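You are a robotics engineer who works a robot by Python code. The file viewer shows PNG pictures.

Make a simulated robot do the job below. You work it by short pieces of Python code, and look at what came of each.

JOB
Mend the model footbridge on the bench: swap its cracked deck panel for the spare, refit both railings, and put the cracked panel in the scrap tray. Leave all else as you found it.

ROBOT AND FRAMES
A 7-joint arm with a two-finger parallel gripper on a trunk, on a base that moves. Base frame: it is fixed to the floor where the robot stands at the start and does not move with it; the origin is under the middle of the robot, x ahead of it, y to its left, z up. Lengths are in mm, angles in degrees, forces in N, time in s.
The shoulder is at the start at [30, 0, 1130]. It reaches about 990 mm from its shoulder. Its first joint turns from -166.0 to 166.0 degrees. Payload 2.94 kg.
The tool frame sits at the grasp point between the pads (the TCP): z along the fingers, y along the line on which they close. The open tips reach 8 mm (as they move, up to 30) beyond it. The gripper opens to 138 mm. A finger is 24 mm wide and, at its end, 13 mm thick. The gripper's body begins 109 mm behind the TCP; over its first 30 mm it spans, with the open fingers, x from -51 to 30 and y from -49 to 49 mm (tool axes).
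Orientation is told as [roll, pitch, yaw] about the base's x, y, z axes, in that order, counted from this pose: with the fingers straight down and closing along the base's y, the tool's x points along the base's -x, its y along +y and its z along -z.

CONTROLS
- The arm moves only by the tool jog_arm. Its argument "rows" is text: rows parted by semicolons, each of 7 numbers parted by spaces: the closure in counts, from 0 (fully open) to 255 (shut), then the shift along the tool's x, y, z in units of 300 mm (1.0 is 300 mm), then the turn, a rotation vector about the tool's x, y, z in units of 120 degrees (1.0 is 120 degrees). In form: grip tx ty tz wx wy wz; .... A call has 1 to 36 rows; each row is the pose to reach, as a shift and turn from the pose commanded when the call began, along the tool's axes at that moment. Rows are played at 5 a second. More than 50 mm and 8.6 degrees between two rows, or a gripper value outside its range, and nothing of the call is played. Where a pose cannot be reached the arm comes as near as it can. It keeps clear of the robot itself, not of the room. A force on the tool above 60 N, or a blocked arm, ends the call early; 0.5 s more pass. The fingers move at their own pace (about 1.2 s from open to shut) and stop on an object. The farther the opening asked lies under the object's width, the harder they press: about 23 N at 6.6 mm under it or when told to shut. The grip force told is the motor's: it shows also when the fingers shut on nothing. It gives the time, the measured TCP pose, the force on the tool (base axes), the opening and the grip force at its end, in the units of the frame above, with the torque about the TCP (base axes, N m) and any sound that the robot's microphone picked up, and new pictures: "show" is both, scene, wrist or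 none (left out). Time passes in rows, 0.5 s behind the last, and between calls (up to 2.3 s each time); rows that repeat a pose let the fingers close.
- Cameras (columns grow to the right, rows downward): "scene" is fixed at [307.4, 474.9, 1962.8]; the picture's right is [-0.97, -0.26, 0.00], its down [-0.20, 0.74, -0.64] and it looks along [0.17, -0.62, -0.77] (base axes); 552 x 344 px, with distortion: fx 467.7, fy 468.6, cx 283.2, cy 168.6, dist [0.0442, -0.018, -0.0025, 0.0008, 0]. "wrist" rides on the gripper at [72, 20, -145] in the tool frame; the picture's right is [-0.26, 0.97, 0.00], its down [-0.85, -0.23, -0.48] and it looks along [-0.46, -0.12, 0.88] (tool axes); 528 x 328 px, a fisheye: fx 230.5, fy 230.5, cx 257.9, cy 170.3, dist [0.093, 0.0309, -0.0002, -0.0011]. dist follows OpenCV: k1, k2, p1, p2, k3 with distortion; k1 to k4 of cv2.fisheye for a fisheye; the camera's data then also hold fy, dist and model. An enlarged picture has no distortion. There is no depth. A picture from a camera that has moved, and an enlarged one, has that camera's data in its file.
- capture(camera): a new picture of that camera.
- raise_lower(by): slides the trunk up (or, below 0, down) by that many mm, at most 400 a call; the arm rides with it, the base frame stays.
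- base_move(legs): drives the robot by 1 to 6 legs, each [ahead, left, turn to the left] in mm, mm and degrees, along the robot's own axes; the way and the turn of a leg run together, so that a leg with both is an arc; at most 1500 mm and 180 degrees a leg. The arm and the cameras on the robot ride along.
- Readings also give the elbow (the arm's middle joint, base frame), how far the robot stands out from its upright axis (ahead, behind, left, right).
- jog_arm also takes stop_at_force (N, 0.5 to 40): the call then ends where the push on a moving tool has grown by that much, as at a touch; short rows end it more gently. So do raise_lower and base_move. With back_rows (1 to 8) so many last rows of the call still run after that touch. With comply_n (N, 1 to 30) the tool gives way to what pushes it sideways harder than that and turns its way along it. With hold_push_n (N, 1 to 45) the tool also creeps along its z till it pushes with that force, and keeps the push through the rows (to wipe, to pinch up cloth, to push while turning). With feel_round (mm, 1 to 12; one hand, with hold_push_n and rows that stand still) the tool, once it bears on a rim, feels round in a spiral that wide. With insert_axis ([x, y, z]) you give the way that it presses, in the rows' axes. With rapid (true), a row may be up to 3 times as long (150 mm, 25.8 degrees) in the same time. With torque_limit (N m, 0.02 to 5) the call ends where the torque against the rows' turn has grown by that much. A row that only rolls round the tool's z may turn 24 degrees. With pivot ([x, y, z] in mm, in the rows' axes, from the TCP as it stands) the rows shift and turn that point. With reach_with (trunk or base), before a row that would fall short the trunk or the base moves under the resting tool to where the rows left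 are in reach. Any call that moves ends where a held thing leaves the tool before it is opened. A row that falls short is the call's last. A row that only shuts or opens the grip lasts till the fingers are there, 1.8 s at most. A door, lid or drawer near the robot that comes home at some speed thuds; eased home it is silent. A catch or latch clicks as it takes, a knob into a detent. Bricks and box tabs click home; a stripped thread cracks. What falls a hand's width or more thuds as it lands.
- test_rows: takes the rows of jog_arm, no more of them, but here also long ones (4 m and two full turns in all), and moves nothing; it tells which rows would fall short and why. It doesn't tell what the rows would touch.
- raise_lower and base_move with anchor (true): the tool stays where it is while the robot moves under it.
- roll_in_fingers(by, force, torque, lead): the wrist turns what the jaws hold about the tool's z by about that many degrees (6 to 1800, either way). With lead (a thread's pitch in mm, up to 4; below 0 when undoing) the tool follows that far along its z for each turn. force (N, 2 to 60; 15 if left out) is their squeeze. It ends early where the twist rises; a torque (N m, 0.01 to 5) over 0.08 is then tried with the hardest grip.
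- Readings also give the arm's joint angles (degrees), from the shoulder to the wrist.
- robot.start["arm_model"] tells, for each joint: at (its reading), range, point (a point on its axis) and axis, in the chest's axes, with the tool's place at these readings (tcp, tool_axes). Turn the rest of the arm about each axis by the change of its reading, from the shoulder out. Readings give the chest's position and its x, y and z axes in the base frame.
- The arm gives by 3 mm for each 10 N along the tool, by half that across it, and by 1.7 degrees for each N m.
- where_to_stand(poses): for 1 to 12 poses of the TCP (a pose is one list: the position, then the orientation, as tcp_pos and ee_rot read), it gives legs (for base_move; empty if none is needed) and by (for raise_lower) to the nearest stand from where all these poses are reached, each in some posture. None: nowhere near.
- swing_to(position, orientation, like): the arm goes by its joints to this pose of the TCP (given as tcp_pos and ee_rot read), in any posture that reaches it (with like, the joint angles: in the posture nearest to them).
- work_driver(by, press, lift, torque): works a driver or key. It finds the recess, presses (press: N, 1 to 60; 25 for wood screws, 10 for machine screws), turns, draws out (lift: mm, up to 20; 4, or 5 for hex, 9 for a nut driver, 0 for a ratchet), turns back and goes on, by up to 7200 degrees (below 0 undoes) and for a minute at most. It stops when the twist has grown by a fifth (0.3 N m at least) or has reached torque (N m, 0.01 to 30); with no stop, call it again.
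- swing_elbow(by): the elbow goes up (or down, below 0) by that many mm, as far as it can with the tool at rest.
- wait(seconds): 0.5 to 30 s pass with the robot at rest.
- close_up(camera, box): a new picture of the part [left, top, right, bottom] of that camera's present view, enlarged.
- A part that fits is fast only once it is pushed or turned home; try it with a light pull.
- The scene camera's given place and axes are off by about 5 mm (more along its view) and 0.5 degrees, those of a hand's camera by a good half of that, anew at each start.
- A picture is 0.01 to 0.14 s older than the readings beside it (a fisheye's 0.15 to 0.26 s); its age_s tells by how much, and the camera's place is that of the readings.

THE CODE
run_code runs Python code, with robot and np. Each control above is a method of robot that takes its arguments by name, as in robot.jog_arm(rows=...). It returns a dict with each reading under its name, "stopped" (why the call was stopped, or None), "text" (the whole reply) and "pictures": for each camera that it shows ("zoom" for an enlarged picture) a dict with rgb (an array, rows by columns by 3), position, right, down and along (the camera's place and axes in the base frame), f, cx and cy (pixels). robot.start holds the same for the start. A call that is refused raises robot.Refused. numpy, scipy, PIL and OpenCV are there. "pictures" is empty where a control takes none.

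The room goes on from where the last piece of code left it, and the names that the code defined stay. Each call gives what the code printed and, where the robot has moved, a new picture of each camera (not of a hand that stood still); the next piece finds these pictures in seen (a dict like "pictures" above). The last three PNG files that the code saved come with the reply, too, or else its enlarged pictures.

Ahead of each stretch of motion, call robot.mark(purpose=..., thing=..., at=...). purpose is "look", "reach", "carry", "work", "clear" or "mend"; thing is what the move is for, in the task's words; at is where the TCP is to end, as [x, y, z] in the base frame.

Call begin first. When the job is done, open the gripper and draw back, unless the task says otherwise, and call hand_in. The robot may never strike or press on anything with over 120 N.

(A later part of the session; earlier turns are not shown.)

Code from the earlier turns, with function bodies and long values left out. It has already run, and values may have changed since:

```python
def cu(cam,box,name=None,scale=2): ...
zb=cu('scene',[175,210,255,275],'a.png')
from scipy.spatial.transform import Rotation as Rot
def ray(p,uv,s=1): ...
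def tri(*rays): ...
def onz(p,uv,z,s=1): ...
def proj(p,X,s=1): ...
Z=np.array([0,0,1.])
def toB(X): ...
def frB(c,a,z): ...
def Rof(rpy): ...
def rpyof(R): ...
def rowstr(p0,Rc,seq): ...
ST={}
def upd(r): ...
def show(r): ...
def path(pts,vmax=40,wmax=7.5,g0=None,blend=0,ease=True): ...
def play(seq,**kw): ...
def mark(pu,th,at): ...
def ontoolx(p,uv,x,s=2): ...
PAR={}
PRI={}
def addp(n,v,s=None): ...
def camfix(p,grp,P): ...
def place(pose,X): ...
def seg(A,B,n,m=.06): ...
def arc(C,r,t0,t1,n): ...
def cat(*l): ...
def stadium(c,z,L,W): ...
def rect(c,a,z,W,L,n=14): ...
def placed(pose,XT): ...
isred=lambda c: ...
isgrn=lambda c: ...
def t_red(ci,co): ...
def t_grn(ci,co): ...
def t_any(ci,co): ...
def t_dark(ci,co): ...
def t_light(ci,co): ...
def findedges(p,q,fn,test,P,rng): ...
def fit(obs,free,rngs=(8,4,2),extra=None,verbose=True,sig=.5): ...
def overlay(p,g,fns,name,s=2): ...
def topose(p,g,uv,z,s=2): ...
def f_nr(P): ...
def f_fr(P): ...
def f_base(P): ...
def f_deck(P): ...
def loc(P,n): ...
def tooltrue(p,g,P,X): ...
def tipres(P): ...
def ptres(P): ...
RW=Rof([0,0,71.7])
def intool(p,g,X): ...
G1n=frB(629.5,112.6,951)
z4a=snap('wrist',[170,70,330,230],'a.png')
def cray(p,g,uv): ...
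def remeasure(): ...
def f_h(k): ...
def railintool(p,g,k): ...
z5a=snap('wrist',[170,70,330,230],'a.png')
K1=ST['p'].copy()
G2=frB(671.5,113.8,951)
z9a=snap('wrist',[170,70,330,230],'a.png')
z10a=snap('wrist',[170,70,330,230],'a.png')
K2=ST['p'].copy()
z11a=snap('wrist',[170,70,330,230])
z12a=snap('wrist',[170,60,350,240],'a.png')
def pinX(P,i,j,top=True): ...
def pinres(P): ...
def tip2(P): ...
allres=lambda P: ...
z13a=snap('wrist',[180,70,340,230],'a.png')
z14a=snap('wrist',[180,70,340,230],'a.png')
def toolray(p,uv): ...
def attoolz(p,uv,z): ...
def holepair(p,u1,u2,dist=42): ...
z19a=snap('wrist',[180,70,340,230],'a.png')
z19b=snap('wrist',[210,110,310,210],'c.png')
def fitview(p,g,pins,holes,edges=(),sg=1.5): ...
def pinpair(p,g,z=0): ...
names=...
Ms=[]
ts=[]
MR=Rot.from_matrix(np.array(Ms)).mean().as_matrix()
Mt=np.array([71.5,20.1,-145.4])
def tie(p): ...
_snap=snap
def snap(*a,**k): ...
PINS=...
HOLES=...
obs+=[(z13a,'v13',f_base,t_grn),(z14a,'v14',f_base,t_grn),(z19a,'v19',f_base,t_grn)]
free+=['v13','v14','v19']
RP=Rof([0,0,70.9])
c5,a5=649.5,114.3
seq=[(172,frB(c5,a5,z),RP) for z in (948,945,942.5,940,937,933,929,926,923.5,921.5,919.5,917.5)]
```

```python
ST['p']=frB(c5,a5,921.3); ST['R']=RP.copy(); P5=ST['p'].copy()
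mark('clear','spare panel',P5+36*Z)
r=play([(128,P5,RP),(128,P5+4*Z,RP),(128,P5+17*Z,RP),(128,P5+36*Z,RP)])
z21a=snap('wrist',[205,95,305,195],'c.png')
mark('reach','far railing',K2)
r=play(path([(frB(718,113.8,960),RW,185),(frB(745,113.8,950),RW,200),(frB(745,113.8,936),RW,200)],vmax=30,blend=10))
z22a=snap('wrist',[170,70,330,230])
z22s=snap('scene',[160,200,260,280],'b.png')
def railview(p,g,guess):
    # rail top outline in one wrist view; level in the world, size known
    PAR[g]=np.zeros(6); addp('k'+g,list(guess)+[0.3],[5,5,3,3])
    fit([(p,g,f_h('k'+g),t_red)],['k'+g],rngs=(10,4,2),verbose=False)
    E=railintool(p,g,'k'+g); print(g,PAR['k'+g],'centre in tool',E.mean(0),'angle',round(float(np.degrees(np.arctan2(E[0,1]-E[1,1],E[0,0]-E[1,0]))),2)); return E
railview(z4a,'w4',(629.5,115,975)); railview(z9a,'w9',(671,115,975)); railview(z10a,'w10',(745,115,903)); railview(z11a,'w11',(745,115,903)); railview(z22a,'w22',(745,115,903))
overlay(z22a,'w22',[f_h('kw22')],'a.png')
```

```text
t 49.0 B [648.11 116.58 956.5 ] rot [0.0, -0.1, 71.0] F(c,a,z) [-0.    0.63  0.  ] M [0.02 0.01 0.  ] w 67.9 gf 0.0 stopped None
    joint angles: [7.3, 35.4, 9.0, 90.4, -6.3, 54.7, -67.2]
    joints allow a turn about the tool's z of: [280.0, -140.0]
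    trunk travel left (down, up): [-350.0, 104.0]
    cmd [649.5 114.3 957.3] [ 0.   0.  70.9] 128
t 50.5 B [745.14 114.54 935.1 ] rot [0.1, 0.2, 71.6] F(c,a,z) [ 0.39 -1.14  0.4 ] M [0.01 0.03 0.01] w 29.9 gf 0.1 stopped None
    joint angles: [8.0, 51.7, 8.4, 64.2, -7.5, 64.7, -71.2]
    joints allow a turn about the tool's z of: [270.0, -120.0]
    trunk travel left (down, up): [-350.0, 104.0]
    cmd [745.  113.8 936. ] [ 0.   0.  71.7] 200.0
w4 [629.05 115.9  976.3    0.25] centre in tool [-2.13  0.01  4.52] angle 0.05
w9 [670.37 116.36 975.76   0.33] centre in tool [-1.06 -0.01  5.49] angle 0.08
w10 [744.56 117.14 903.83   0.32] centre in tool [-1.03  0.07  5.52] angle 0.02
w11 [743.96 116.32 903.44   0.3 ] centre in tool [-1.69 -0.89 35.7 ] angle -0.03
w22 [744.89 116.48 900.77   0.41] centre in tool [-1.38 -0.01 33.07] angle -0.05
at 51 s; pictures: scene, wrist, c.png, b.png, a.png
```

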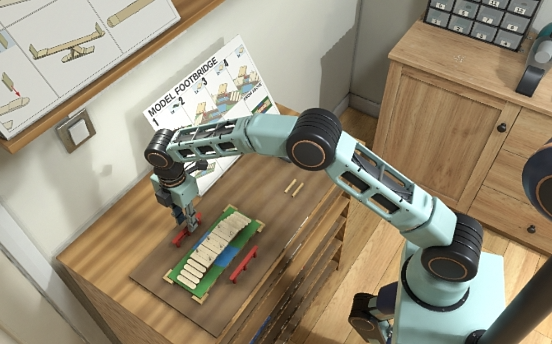

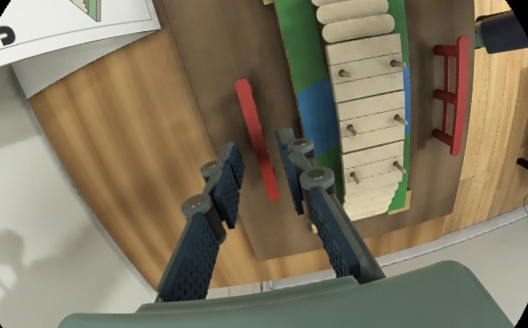

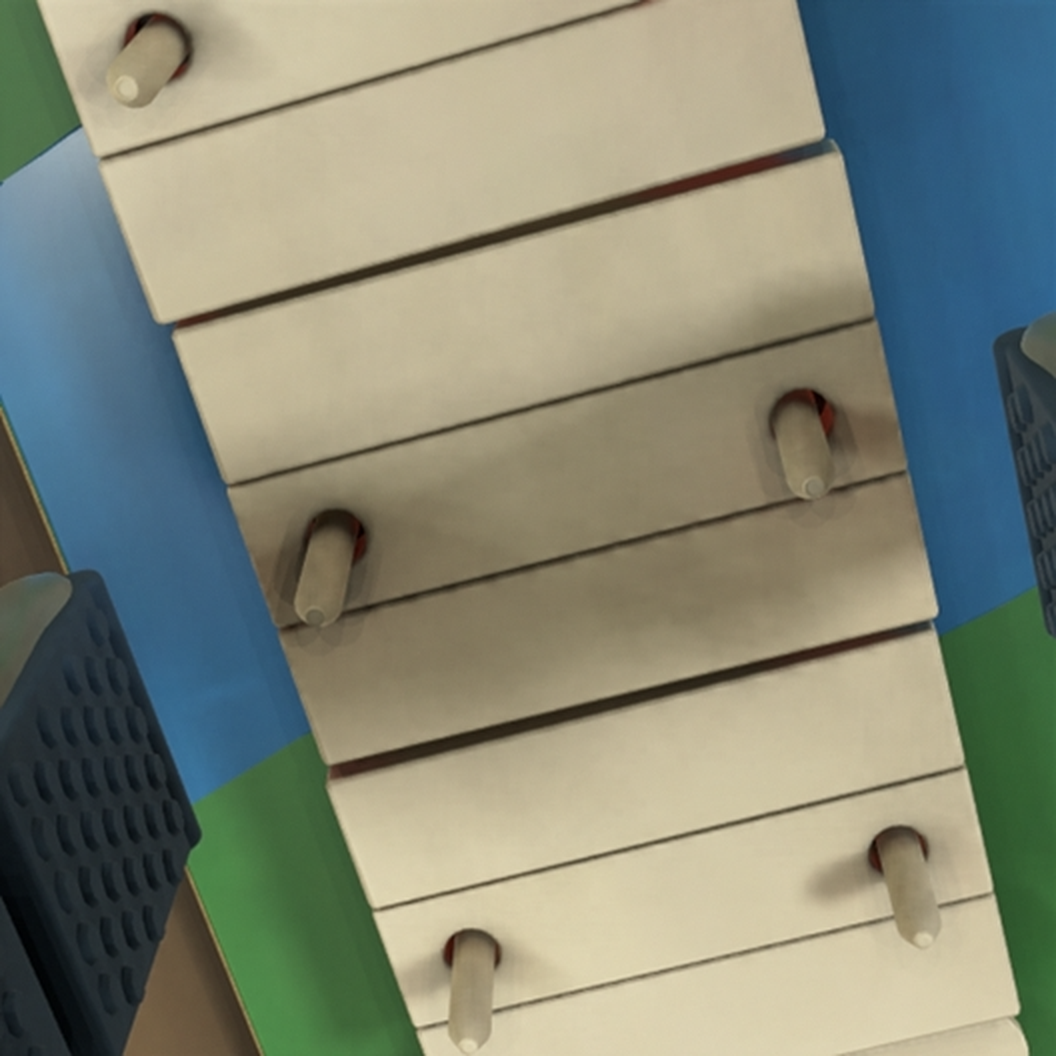

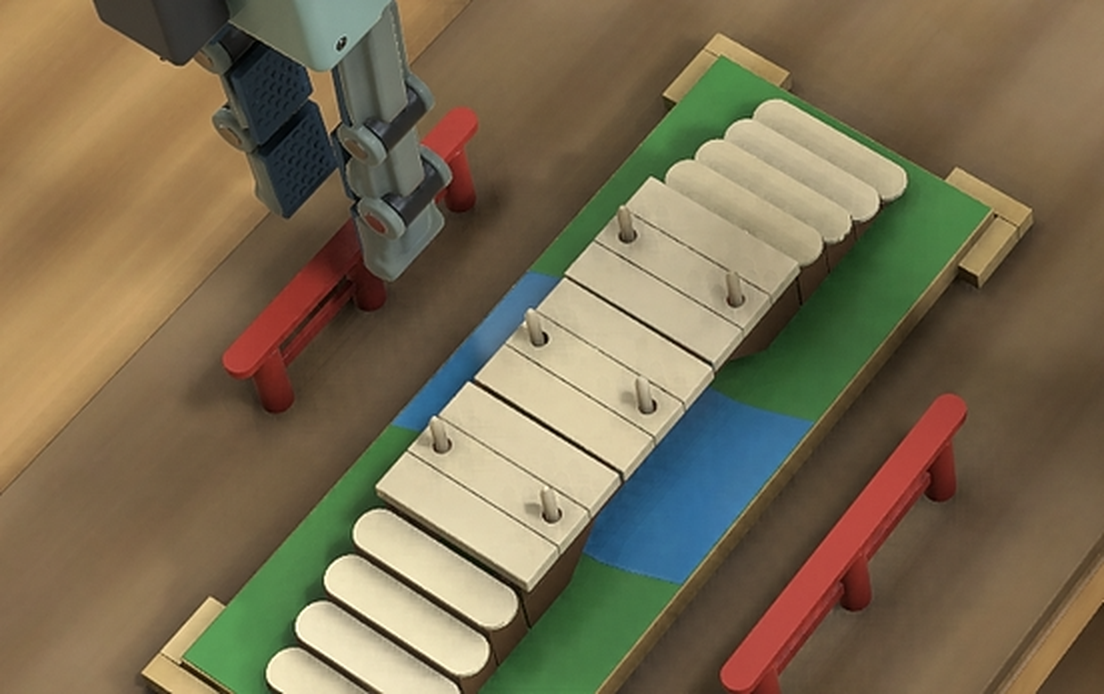

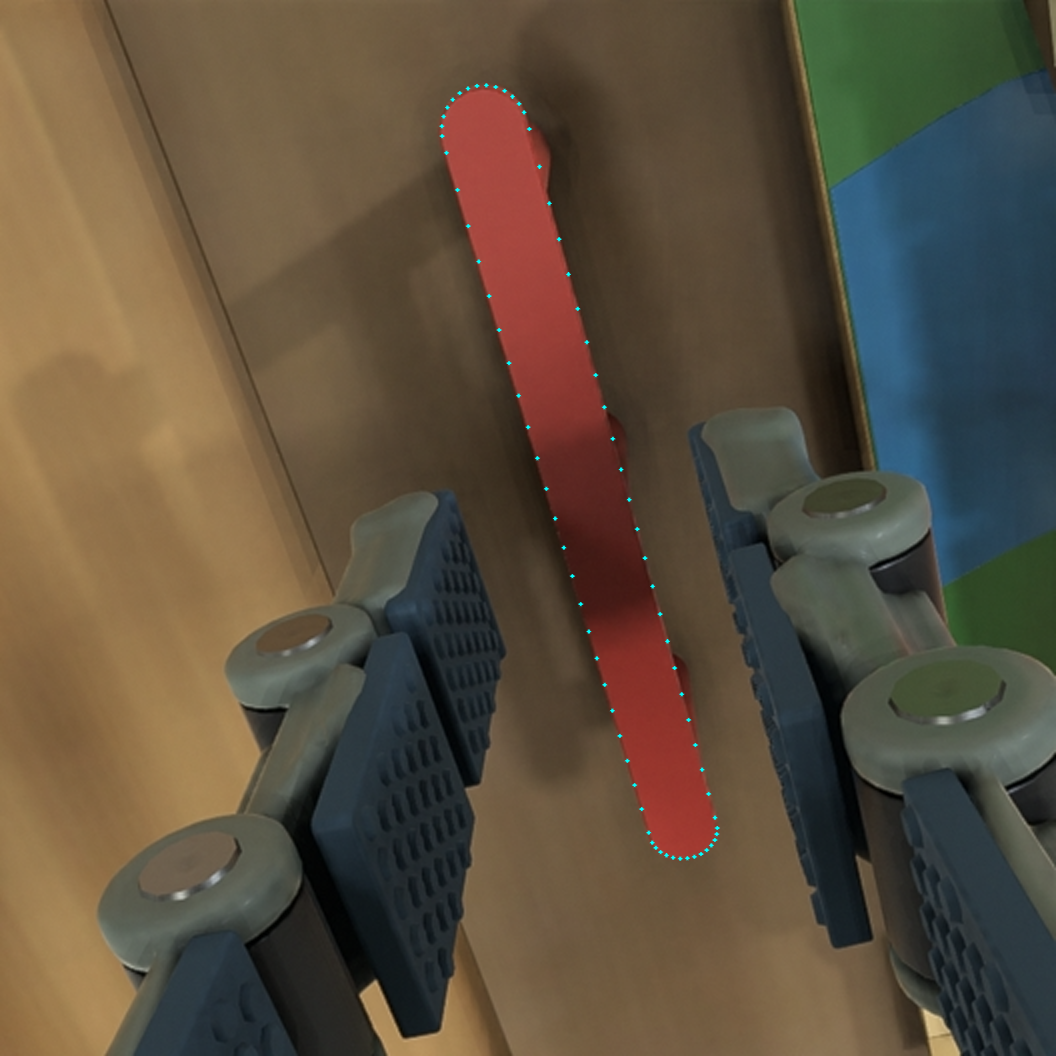

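```python
K2g=frB(745,114.0,909.3)
r=play(path([(K2g,RW,205)],vmax=15)+[(255,K2g,RW)]*3)
assert 8<r['gripper_width']<12 and np.linalg.norm(r['ft_force'])<5
mark('carry','far railing',G2)
r=play(path([(frB(745,114,950),RW,255),(frB(712,113.8,982),RW,255),(frB(671.3,113.8,982),RW,255),(frB(671.3,113.8,974),RW,255)],vmax=30,blend=10))
z23a=snap('wrist',[170,70,330,230],'a.png')
z23s=snap('scene',[175,205,260,275],'b.png')
E=railview(z23a,'w23',(671,115,968))
```

```text
t 53.1 B [744.73 115.14 908.6 ] rot [0.1, 0.2, 71.6] F(c,a,z) [ 0.1 -0.6  0.1] M [-0.03  0.01  0.  ] w 9.5 gf 22.7 stopped None
    mean force: [-0.16, -0.07, 0.25]
    joint angles: [8.0, 53.5, 8.3, 65.2, -7.7, 61.9, -71.0]
    joints allow a turn about the tool's z of: [270.0, -120.0]
    trunk travel left (down, up): [-350.0, 104.0]
    cmd [745.  114.  909.3] [ 0.   0.  71.7] 255
t 54.9 B [670.   114.95 973.  ] rot [0.2, 0.2, 71.6] F(c,a,z) [-1.23 -0.42  0.5 ] M [ 0.02  0.03 -0.01] w 9.5 gf 22.5 stopped None
    joint angles: [7.9, 37.4, 9.4, 84.0, -6.8, 59.4, -68.5]
    joints allow a turn about the tool's z of: [280.0, -130.0]
    trunk travel left (down, up): [-350.0, 104.0]
    cmd [671.3 113.8 974. ] [ 0.   0.  71.7] 255.0
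w23 [669.71 117.12 968.49   0.27] centre in tool [-1.48  0.06  4.89] angle 0.03
at 55 s; pictures: scene, wrist, a.png, b.png
```

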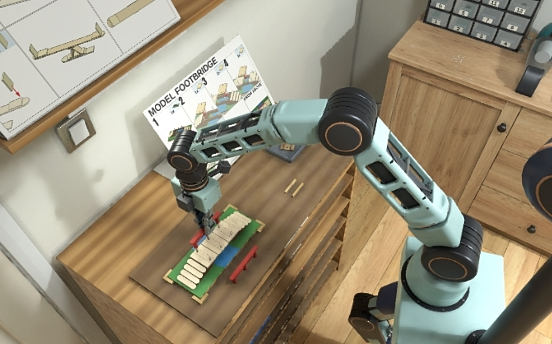

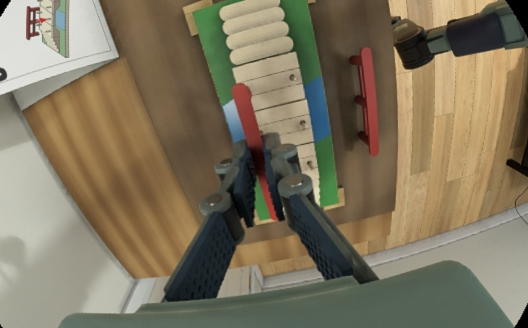

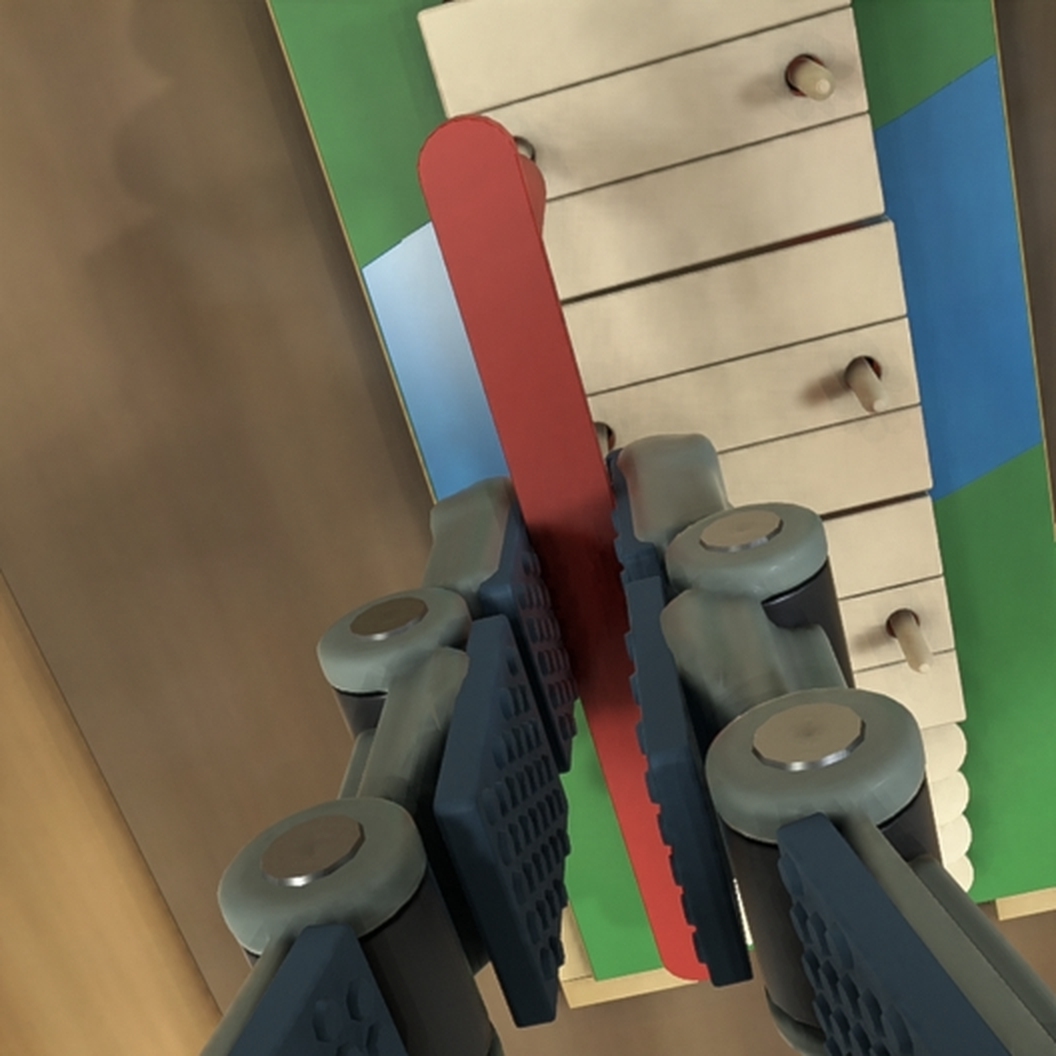

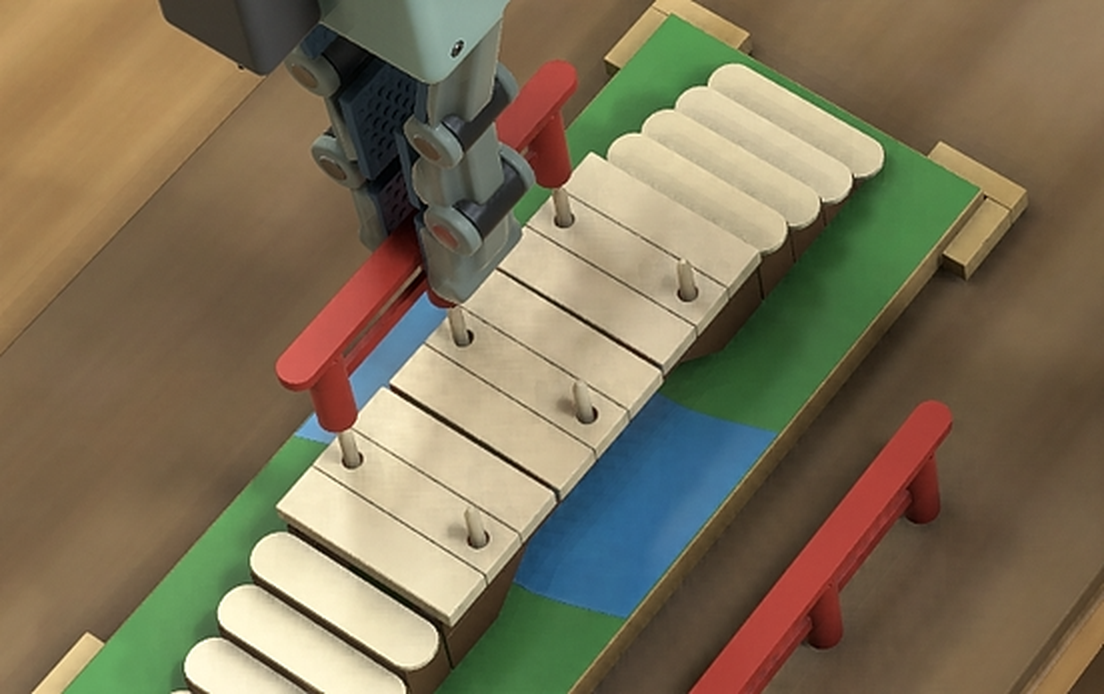

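```python
fitview(z23a,'v23',{(-1,-1):(823,89),(-1,0):(877,404),(-1,1):(925,665)},{(-1,-1):(806,74),(-1,1):(903,623)})
def pinrow(p,g,i,z=16):
    E=intool(p,g,place(PAR['br'],np.array([[i*21.,-44,z],[i*21.,44,z]]))); return E.mean(0),round(float(np.degrees(np.arctan2(E[0,1]-E[1,1],E[0,0]-E[1,0]))),2)
print('at removal',pinrow(z9a,'v9',1),'now',pinrow(z23a,'v23',1))
```

```text
v23 [ 0.47 -0.8   3.44  0.02 -0.08 -0.  ] res 2.048063718409973
at removal (array([-1.57,  0.13, 56.17]), 0.08) now (array([-1.48,  0.09, 51.08]), 0.08)
at 55 s; pictures: none, as the robot has not moved
```

```python
seq=[(255,frB(671.3,113.8,z),RW) for z in (971,968,965,962,958.5,955.5,953,951,949,947,945)]
r=play(seq,stop_at_force=5)
z24a=snap('wrist',[170,70,330,230],'a.png')
z24s=snap('scene',[175,205,260,275],'b.png')
```

```text
t 57.5 B [670.41 114.67 951.5 ] rot [0.1, 0.2, 71.6] F(c,a,z) [-0.13  0.69  1.  ] M [-0.   -0.02 -0.02] w 9.5 gf 23.1 stopped stopped in row 11: the force on the tool changed by as much as was asked; the commanded pose now lies on the row's line, as far along as the tool got
    joint angles: [7.9, 39.1, 9.3, 85.0, -7.2, 56.6, -68.3]
    joints allow a turn about the tool's z of: [280.0, -130.0]
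    trunk travel left (down, up): [-350.0, 104.0]
    stopped in row 11: the force on the tool changed by as much as was asked; the commanded pose now lies on the row's line, as far along as the tool got
    cmd [670.41 114.67 951.5 ] [ 0.1  0.2 71.6] 255
at 58 s; pictures: scene, wrist, a.png, b.png
```

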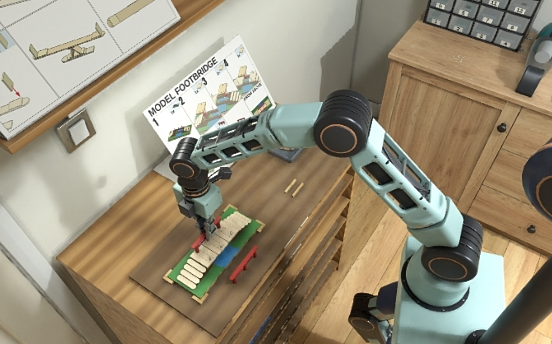

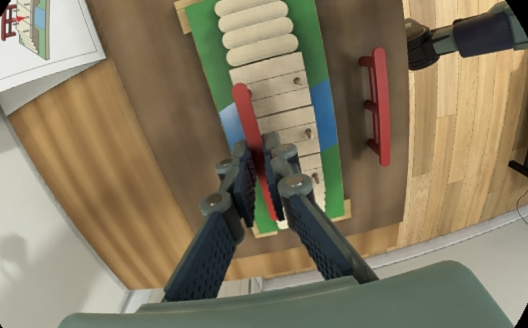

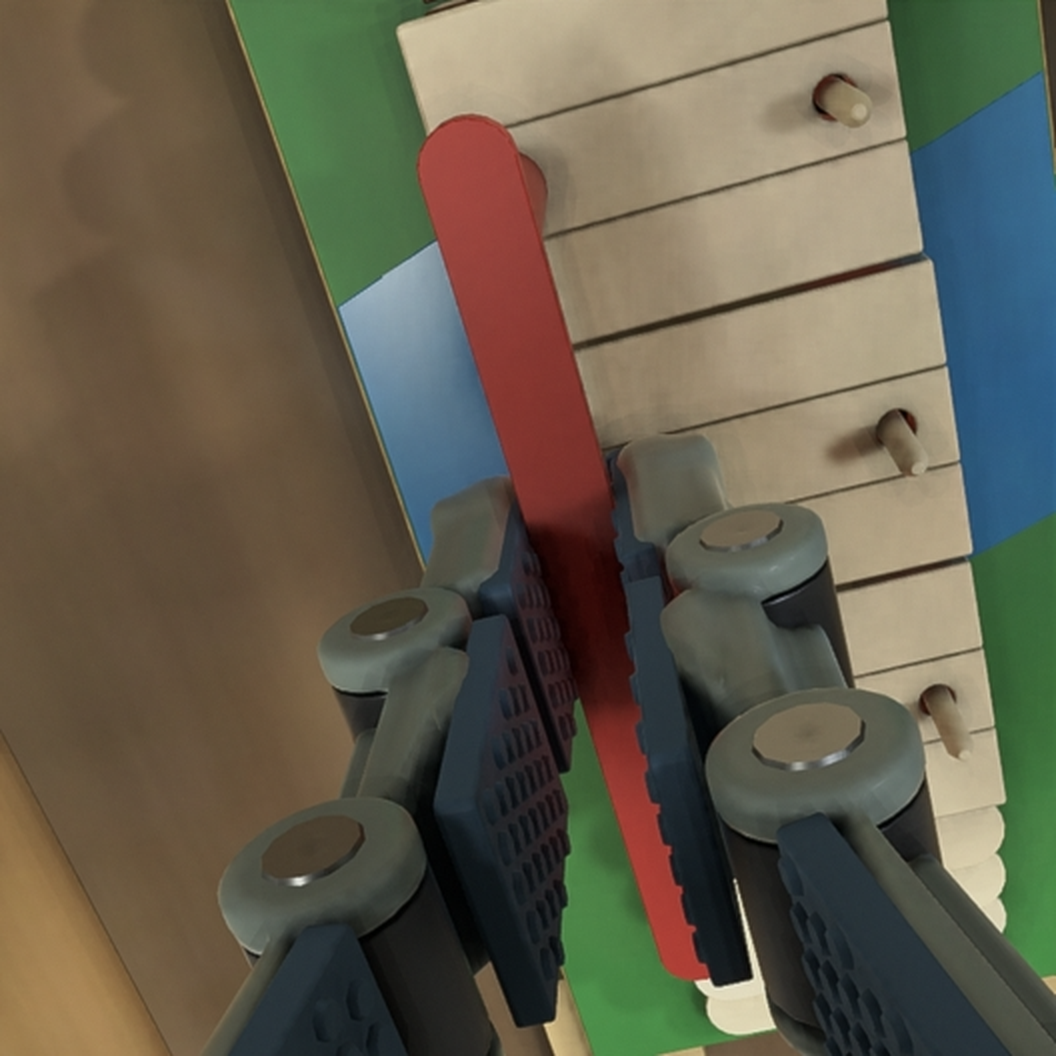

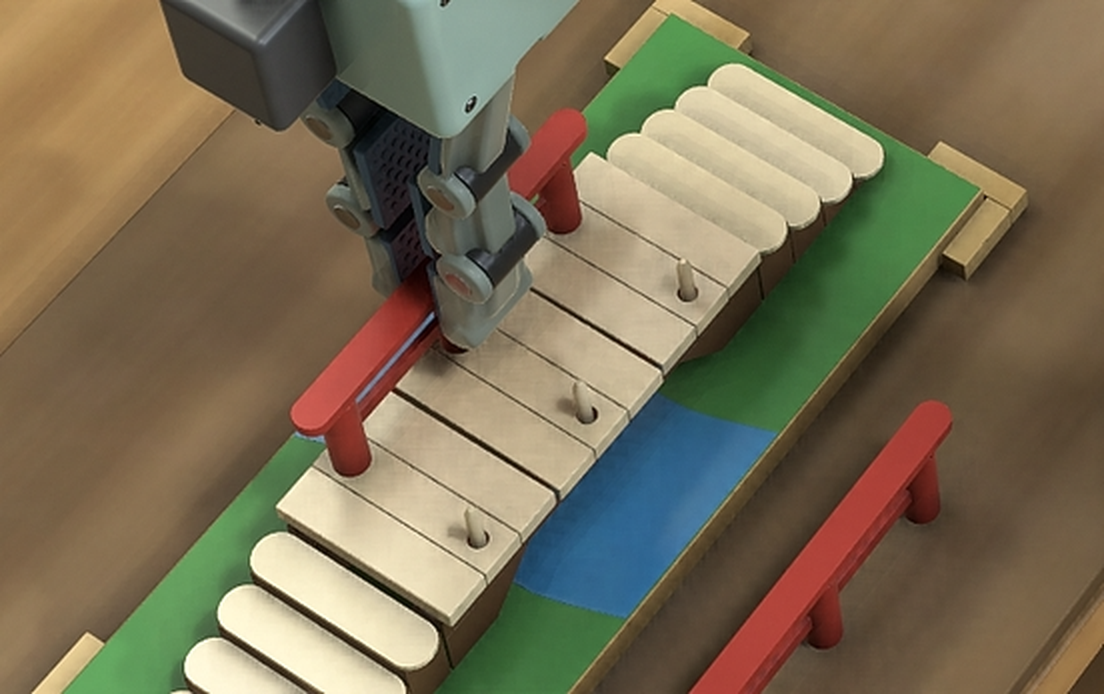

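```python
ST['p']=frB(671.3,113.8,951.3); ST['R']=RW.copy(); P6=ST['p'].copy()
mark('clear','far railing',P6+29*Z)
r=play([(200,P6,RW),(200,P6+3*Z,RW),(200,P6+13*Z,RW),(200,P6+29*Z,RW)])
mark('reach','near railing',K1)
r=play(path([(frB(625,113.3,981),RW,200),(frB(555,112.8,960),RW,200),(frB(555,112.8,935),RW,200)],vmax=32,blend=14))
z25a=snap('wrist',[170,70,330,230])
z25s=snap('scene',[175,205,275,295],'b.png')
railview(z5a,'w5',(555,115,903)); E=railview(z25a,'w25',(555,115,903))
overlay(z25a,'w25',[f_h('kw25')],'a.png')
```

```text
t 59.0 B [669.66 113.46 979.5 ] rot [0.1, 0.2, 71.6] F(c,a,z) [ 0.1  -0.28 -0.6 ] M [0.04 0.   0.  ] w 29.9 gf 0.1 stopped None
    joint angles: [8.1, 36.9, 9.6, 83.7, -6.8, 60.1, -68.6]
    joints allow a turn about the tool's z of: [280.0, -130.0]
    trunk travel left (down, up): [-350.0, 104.0]
    cmd [671.3 113.8 980.3] [ 0.   0.  71.7] 200
t 60.9 B [554.74 114.37 934.6 ] rot [-0.1, 0.2, 71.5] F(c,a,z) [-0.47 -0.16  0.4 ] M [-0.   -0.02 -0.02] w 29.9 gf 0.2 stopped None
    joint angles: [6.0, 26.2, 10.5, 111.2, -6.9, 43.2, -63.1]
    joints allow a turn about the tool's z of: [290.0, -150.0]
    trunk travel left (down, up): [-350.0, 104.0]
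    cmd [555.  112.8 935. ] [ 0.   0.  71.7] 200.0
w5 [555.57 116.29 903.75   0.33] centre in tool [-2.49 -0.06  4.91] angle 0.01
w25 [554.88 116.06 903.08   0.34] centre in tool [-2.2   0.22 31.07] angle -0.02
at 61 s; pictures: scene, wrist, b.png, a.png
```

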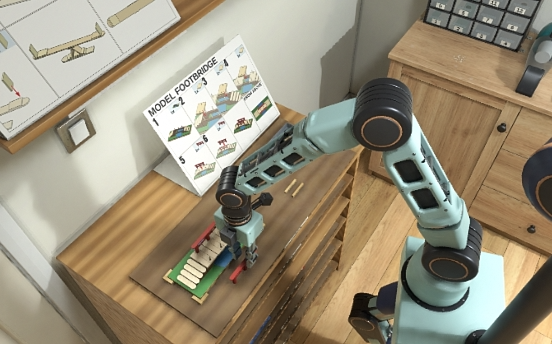

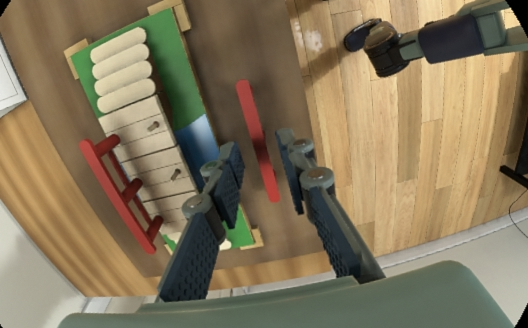

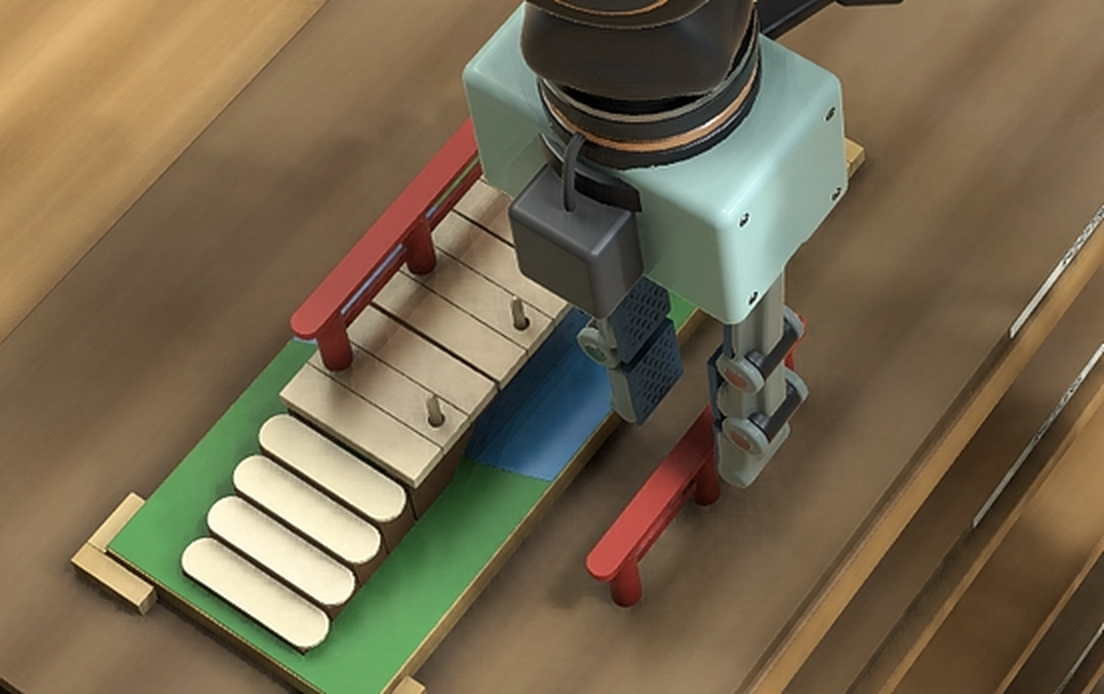

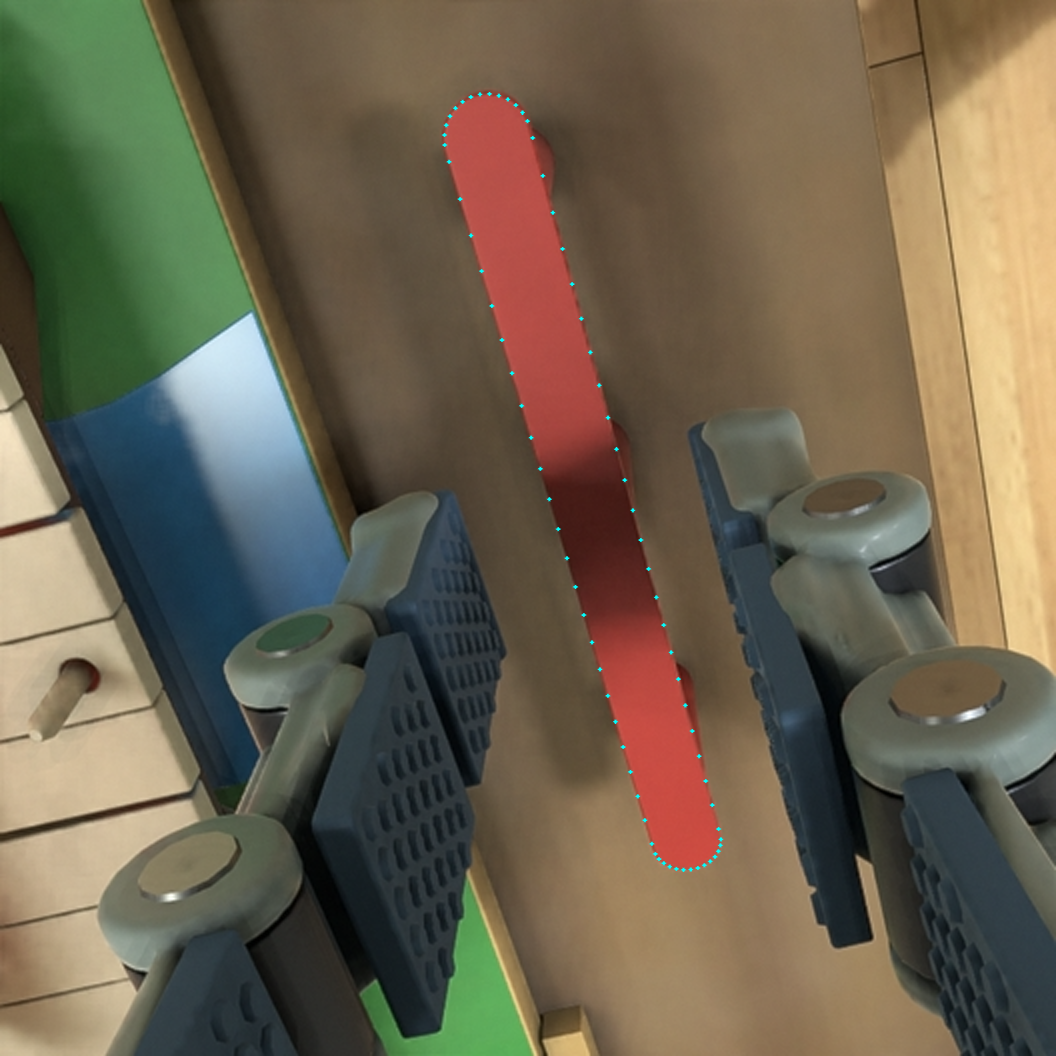

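```python
K1g=frB(554.9,112.8,908.7)
r=play(path([(K1g,RW,205)],vmax=15)+[(255,K1g,RW)]*3)
assert 8<r['gripper_width']<12 and np.linalg.norm(r['ft_force'])<5
mark('carry','near railing',G1n)
r=play(path([(frB(555,112.8,950),RW,255),(frB(590,112.8,982),RW,255),(frB(629.3,112.8,982),RW,255),(frB(629.3,112.8,974),RW,255)],vmax=30,blend=10))
z26a=snap('wrist',[170,70,330,230],'a.png')
z26s=snap('scene',[175,205,260,275],'b.png')
E=railview(z26a,'w26',(629,115,968))
```

```text
t 63.2 B [554.61 114.44 906.5 ] rot [0.0, 0.2, 71.5] F(c,a,z) [ 0.03  0.85 -1.2 ] M [-0.01  0.03  0.02] w 10.2 gf 23.3 stopped None
    mean force: [-0.29, -0.06, 0.27]
    joint angles: [5.4, 29.1, 9.9, 111.9, -7.8, 39.6, -62.3]
    joints allow a turn about the tool's z of: [290.0, -150.0]
    trunk travel left (down, up): [-350.0, 104.0]
    cmd [554.9 112.8 908.7] [ 0.   0.  71.7] 255
t 65.0 B [628.42 114.53 973.5 ] rot [0.0, 0.3, 71.5] F(c,a,z) [ 0.28  0.1  -0.4 ] M [-0.01  0.01 -0.01] w 10.2 gf 23.3 stopped None
    joint angles: [8.0, 31.6, 10.4, 94.2, -6.8, 55.0, -66.8]
    joints allow a turn about the tool's z of: [290.0, -140.0]
    trunk travel left (down, up): [-350.0, 104.0]
    cmd [629.3 112.8 974. ] [ 0.   0.  71.7] 255.0
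w26 [628.77 115.39 968.32   0.33] centre in tool [-0.87 -0.    3.78] angle -0.02
at 65 s; pictures: scene, wrist, a.png, b.png
```

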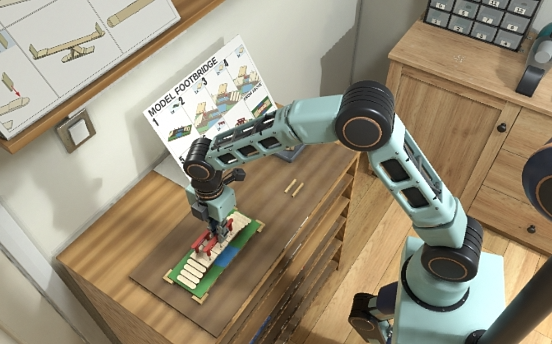

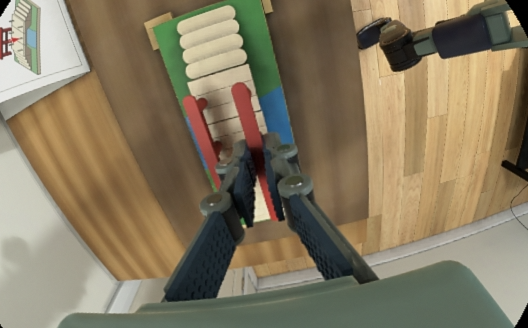

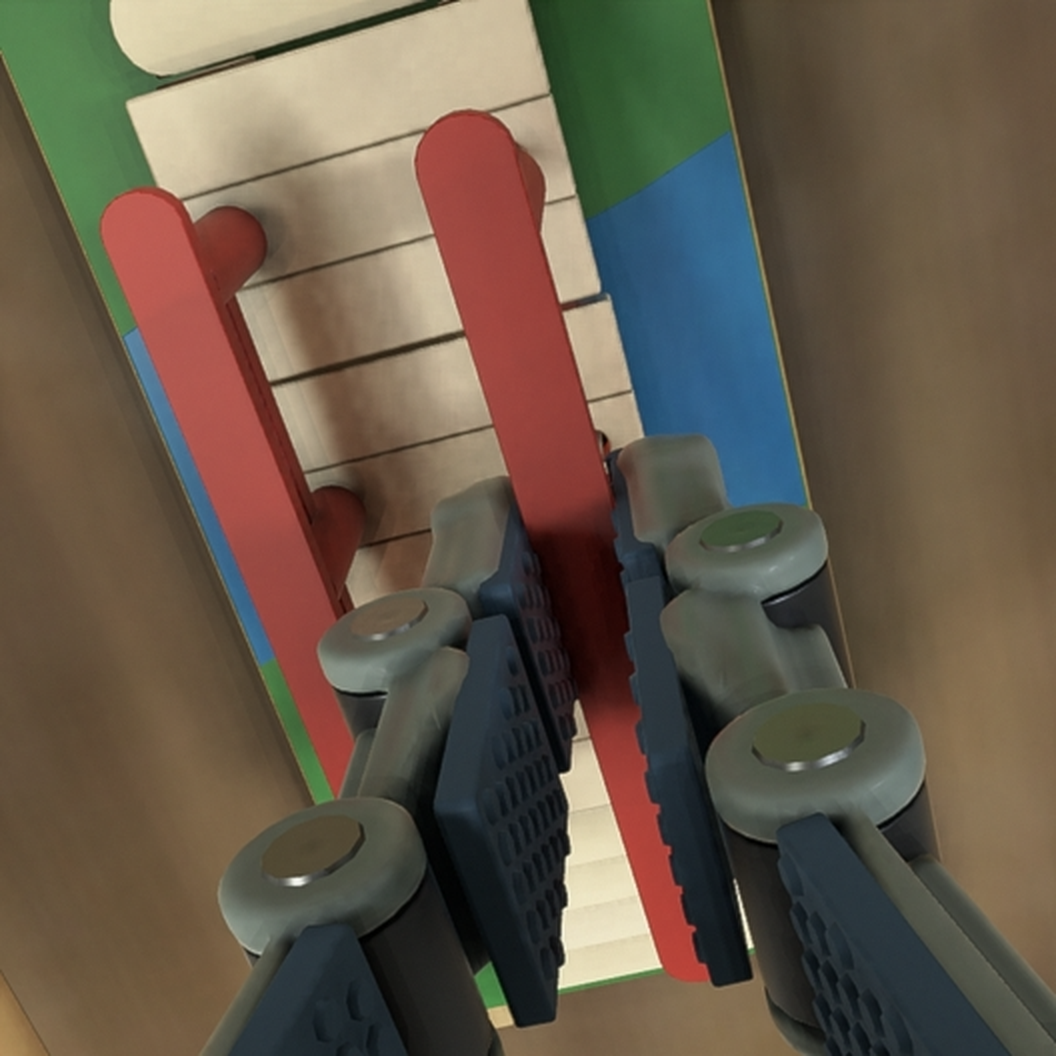

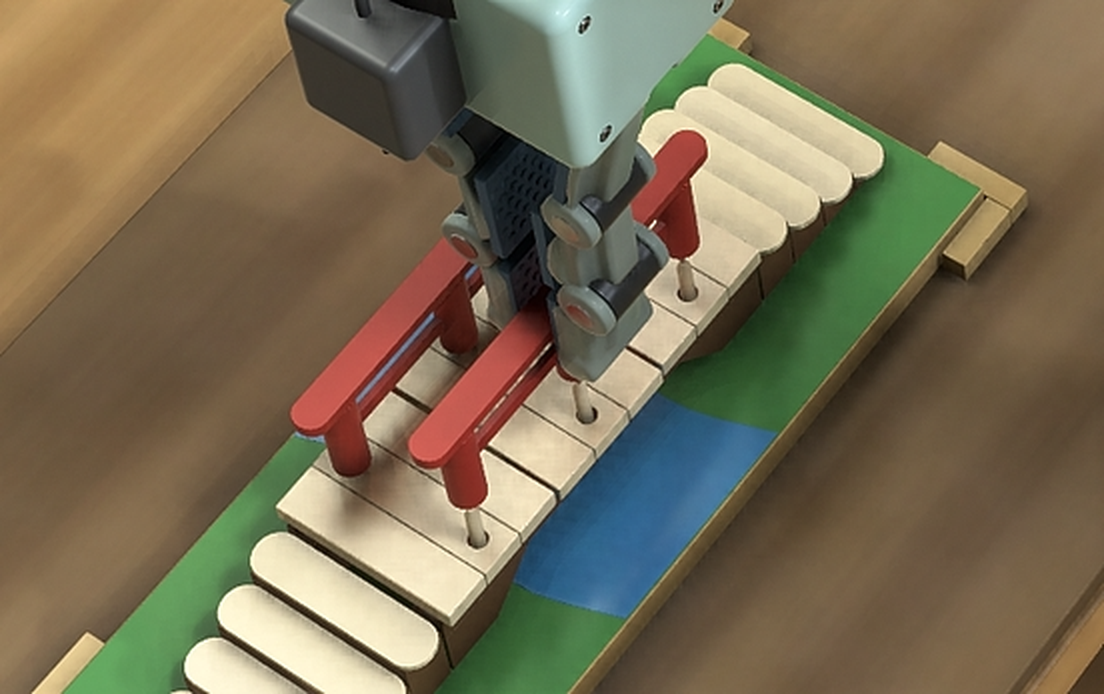

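```python
def fitview2(p,g,pts,edges):
    addp(g,np.zeros(6),[1.5,1.5,1.5,.12,.12,.25])
    ex=lambda P: np.concatenate([(proj(camfix(p,g,P),X(P),2)[0]-uv)/1.5 for X,uv in pts])
    fit([(p,g,f_base,t_grn)],[g],rngs=(.3,),extra=ex,verbose=False)
    fit([(p,g,f_base,t_grn)]+edges,[g],rngs=(4,2,1.5),extra=ex); print(ex(PAR))
# landmarks on the untouched end panel and the river, taken from the earlier fitted view
def lm(uv,z): X=onz(camfix(z12a,'v12',PAR),uv,z,2); return lambda P:X
dz=PAR['br'][2]; gz=dz-PAR['base'][2]
L=[lm((220,127),dz),lm((630,120),dz),lm((651,219),dz),lm((780,159),gz),lm((197,356),gz)]
fitview2(z4a,'v4',list(zip(L,[(152,102),(566,95),(590,194),(738,129),(144,330)])),[(z4a,'v4',f_fr,t_red)])
fitview2(z26a,'v26',list(zip(L,[(127,101),(550,94),(575,197),(730,132),(124,335)])),[(z26a,'v26',f_fr,t_red)])
print('at removal',pinrow(z4a,'v4',-1),'now',pinrow(z26a,'v26',-1),'rail',E.mean(0))
addp('h26',[628.5,116,968.3,.3,0,0],[5,5,5,3,3,.5])
fit([(z26a,'v26',f_h('h26'),t_red),(z26s,'scene',f_h('h26'),t_red)],['h26'],rngs=(4,2))
print('pins mid',toB(pinX(PAR,-1,0)))
```

```text
n/med px [(20, 0.04), (43, 0.18)]
v4 [-0.02 -0.54  0.45  0.03 -0.29  0.06]
[-0.7  -0.03 -1.85  0.1  -0.66 -0.07 -1.14  0.45  0.17  0.58]
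n/med px [(18, 0.2), (46, 0.24)]
v26 [-1.5   0.36  3.41  0.12 -0.16  0.05]
[-0.87  1.14 -0.96  1.28  0.32  0.15 -1.1  -0.32  0.18  1.02]
at removal (array([-2.83,  0.88, 55.53]), 0.14) now (array([-1.82, -0.97, 49.77]), 0.14) rail [-0.87 -0.    3.78]
n/med px [(34, 0.56), (51, 0.68)]
h26 [627.82 115.52 970.66  -0.07  -0.52   0.15]
pins mid [628.31 116.29 925.5 ]
at 65 s; pictures: none, as the robot has not moved
```

```python
c7,a7=630.1,113.7
seq=[(255,frB(c7,a7,z),RW) for z in (971,968,965,962,958.5,955,952,950,948,946,944)]
r=play(seq,stop_at_force=5)
z27a=snap('wrist',[170,70,330,230],'a.png')
z27s=snap('scene',[175,205,260,275],'b.png')
```

```text
t 67.4 B [627.85 114.65 949.4 ] rot [0.0, 0.3, 71.5] F(c,a,z) [-0.06 -0.13  0.1 ] M [-0.01  0.03 -0.03] w 10.2 gf 23.2 stopped stopped in row 10: the force on the tool changed by as much as was asked; the commanded pose now lies on the row's line, as far along as the tool got
    joint angles: [7.7, 33.7, 10.1, 95.1, -7.3, 52.0, -66.3]
    joints allow a turn about the tool's z of: [290.0, -140.0]
    trunk travel left (down, up): [-350.0, 104.0]
    stopped in row 10: the force on the tool changed by as much as was asked; the commanded pose now lies on the row's line, as far along as the tool got
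    cmd [627.85 114.65 949.4 ] [ 0.   0.3 71.5] 255
at 67 s; pictures: scene, wrist, a.png, b.png
```

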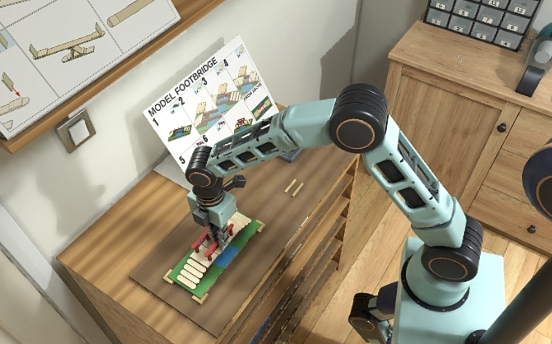

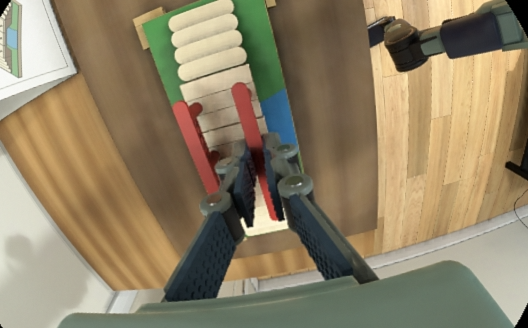

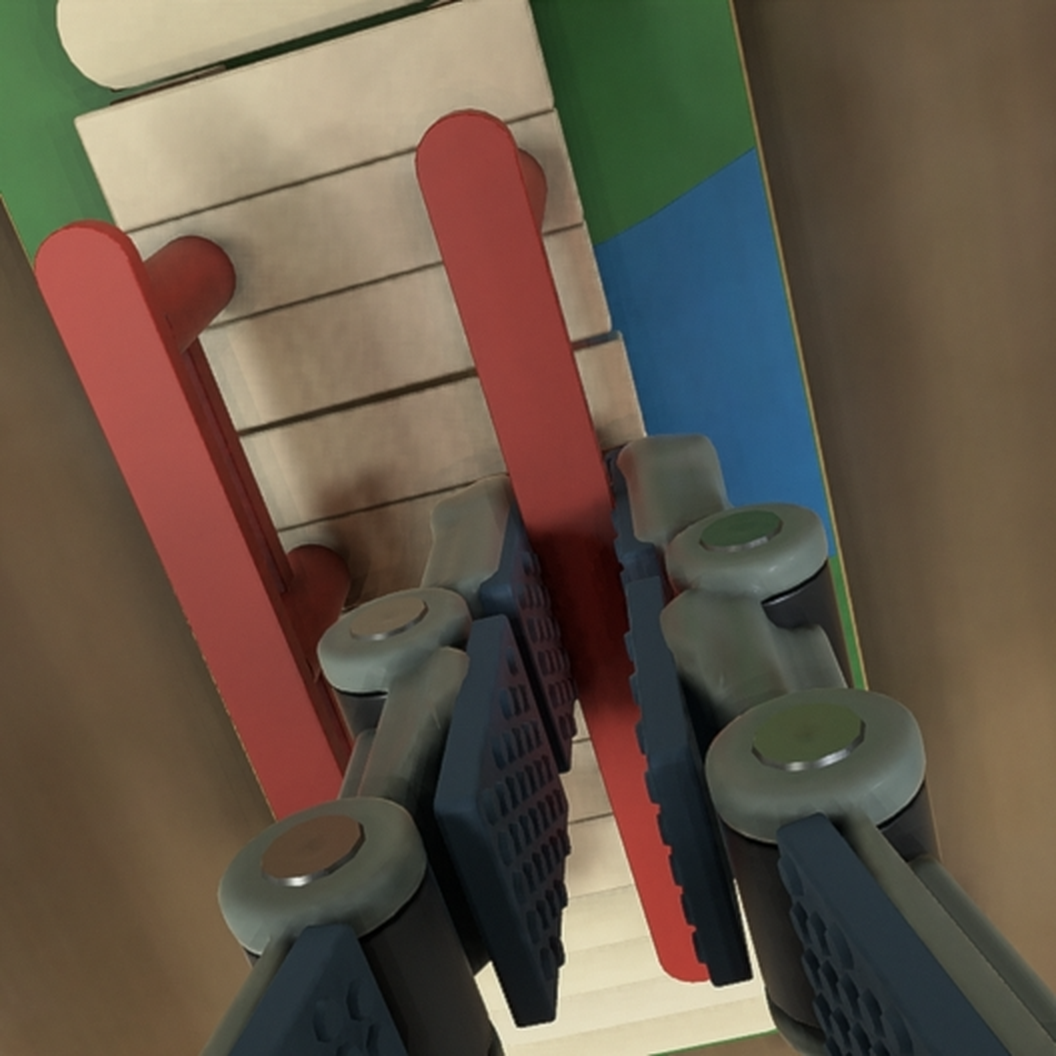

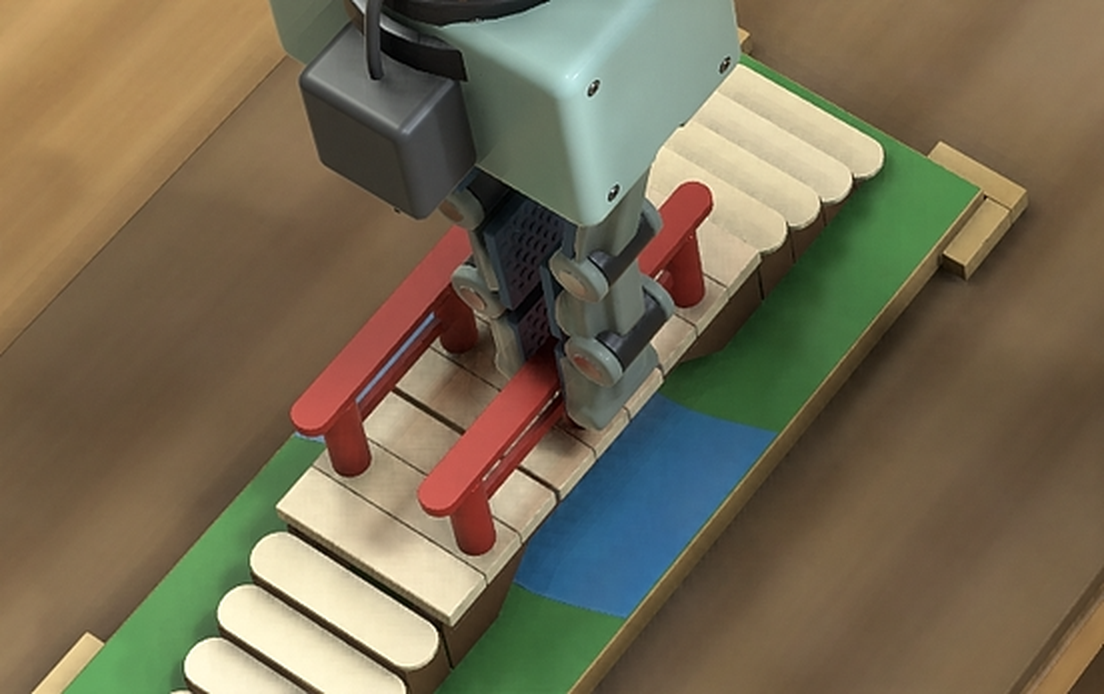

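```python
ST['p']=frB(c7,a7,949.5); ST['R']=RW.copy(); P7=ST['p'].copy()
PE=frB(590,80,1060)
mark('clear','near railing',PE)
seq=[(200,P7,RW),(200,P7+3*Z,RW),(200,P7+14*Z,RW),(200,P7+34*Z,RW)]
A0=P7+34*Z
for u,g in [(.3,170),(.58,125),(.8,80),(.94,40),(1,0)]:
    p=A0+(PE-A0)*np.array([u**1.5,u**1.5,u]); seq.append((g,p,RW))
r=play(seq)
zE=snap('scene',[175,210,255,275],'a.png')
zEw=snap('wrist',[150,90,290,230],'b.png')
zEt=snap('scene',[255,115,325,205],'c.png')
addp('eN',[628.3,116.3,945.6,.2],[5,5,5,3]); addp('eF',[670.2,116.4,945.6,.2],[5,5,5,3])
for nm,p in (('start',zb),('end',zE)):
    out=[]
    for k,c0 in (('eN',628.3),('eF',670.2)):
        addp(k,[c0,116.3,945.6,.2],[5,5,.001,3]); fit([(p,'scene',f_h(k),t_red)],[k],rngs=(3,1.5),verbose=False); out.append(PAR[k].copy())
    print(nm,out)
```

```text
t 70.1 B [ 588.19   80.66 1060.3 ] rot [-0.1, 0.1, 71.5] F(c,a,z) [ 0.35 -0.09 -0.5 ] M [-0.01 -0.03  0.02] w 137.7 gf 0.0 stopped None
    joint angles: [11.9, 18.6, 11.3, 98.8, -4.0, 62.9, -71.0]
    joints allow a turn about the tool's z of: [300.0, -110.0]
    trunk travel left (down, up): [-350.0, 104.0]
    cmd [ 590.   80. 1060.] [ 0.   0.  71.7] 0
start [array([628.37, 116.4 , 945.6 ,   0.23]), array([670.19, 116.5 , 945.6 ,   0.21])]
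end [array([629.31, 116.32, 945.6 ,   0.27]), array([670.78, 116.4 , 945.6 ,   0.55])]
at 70 s; pictures: scene, wrist, a.png, b.png, c.png
```

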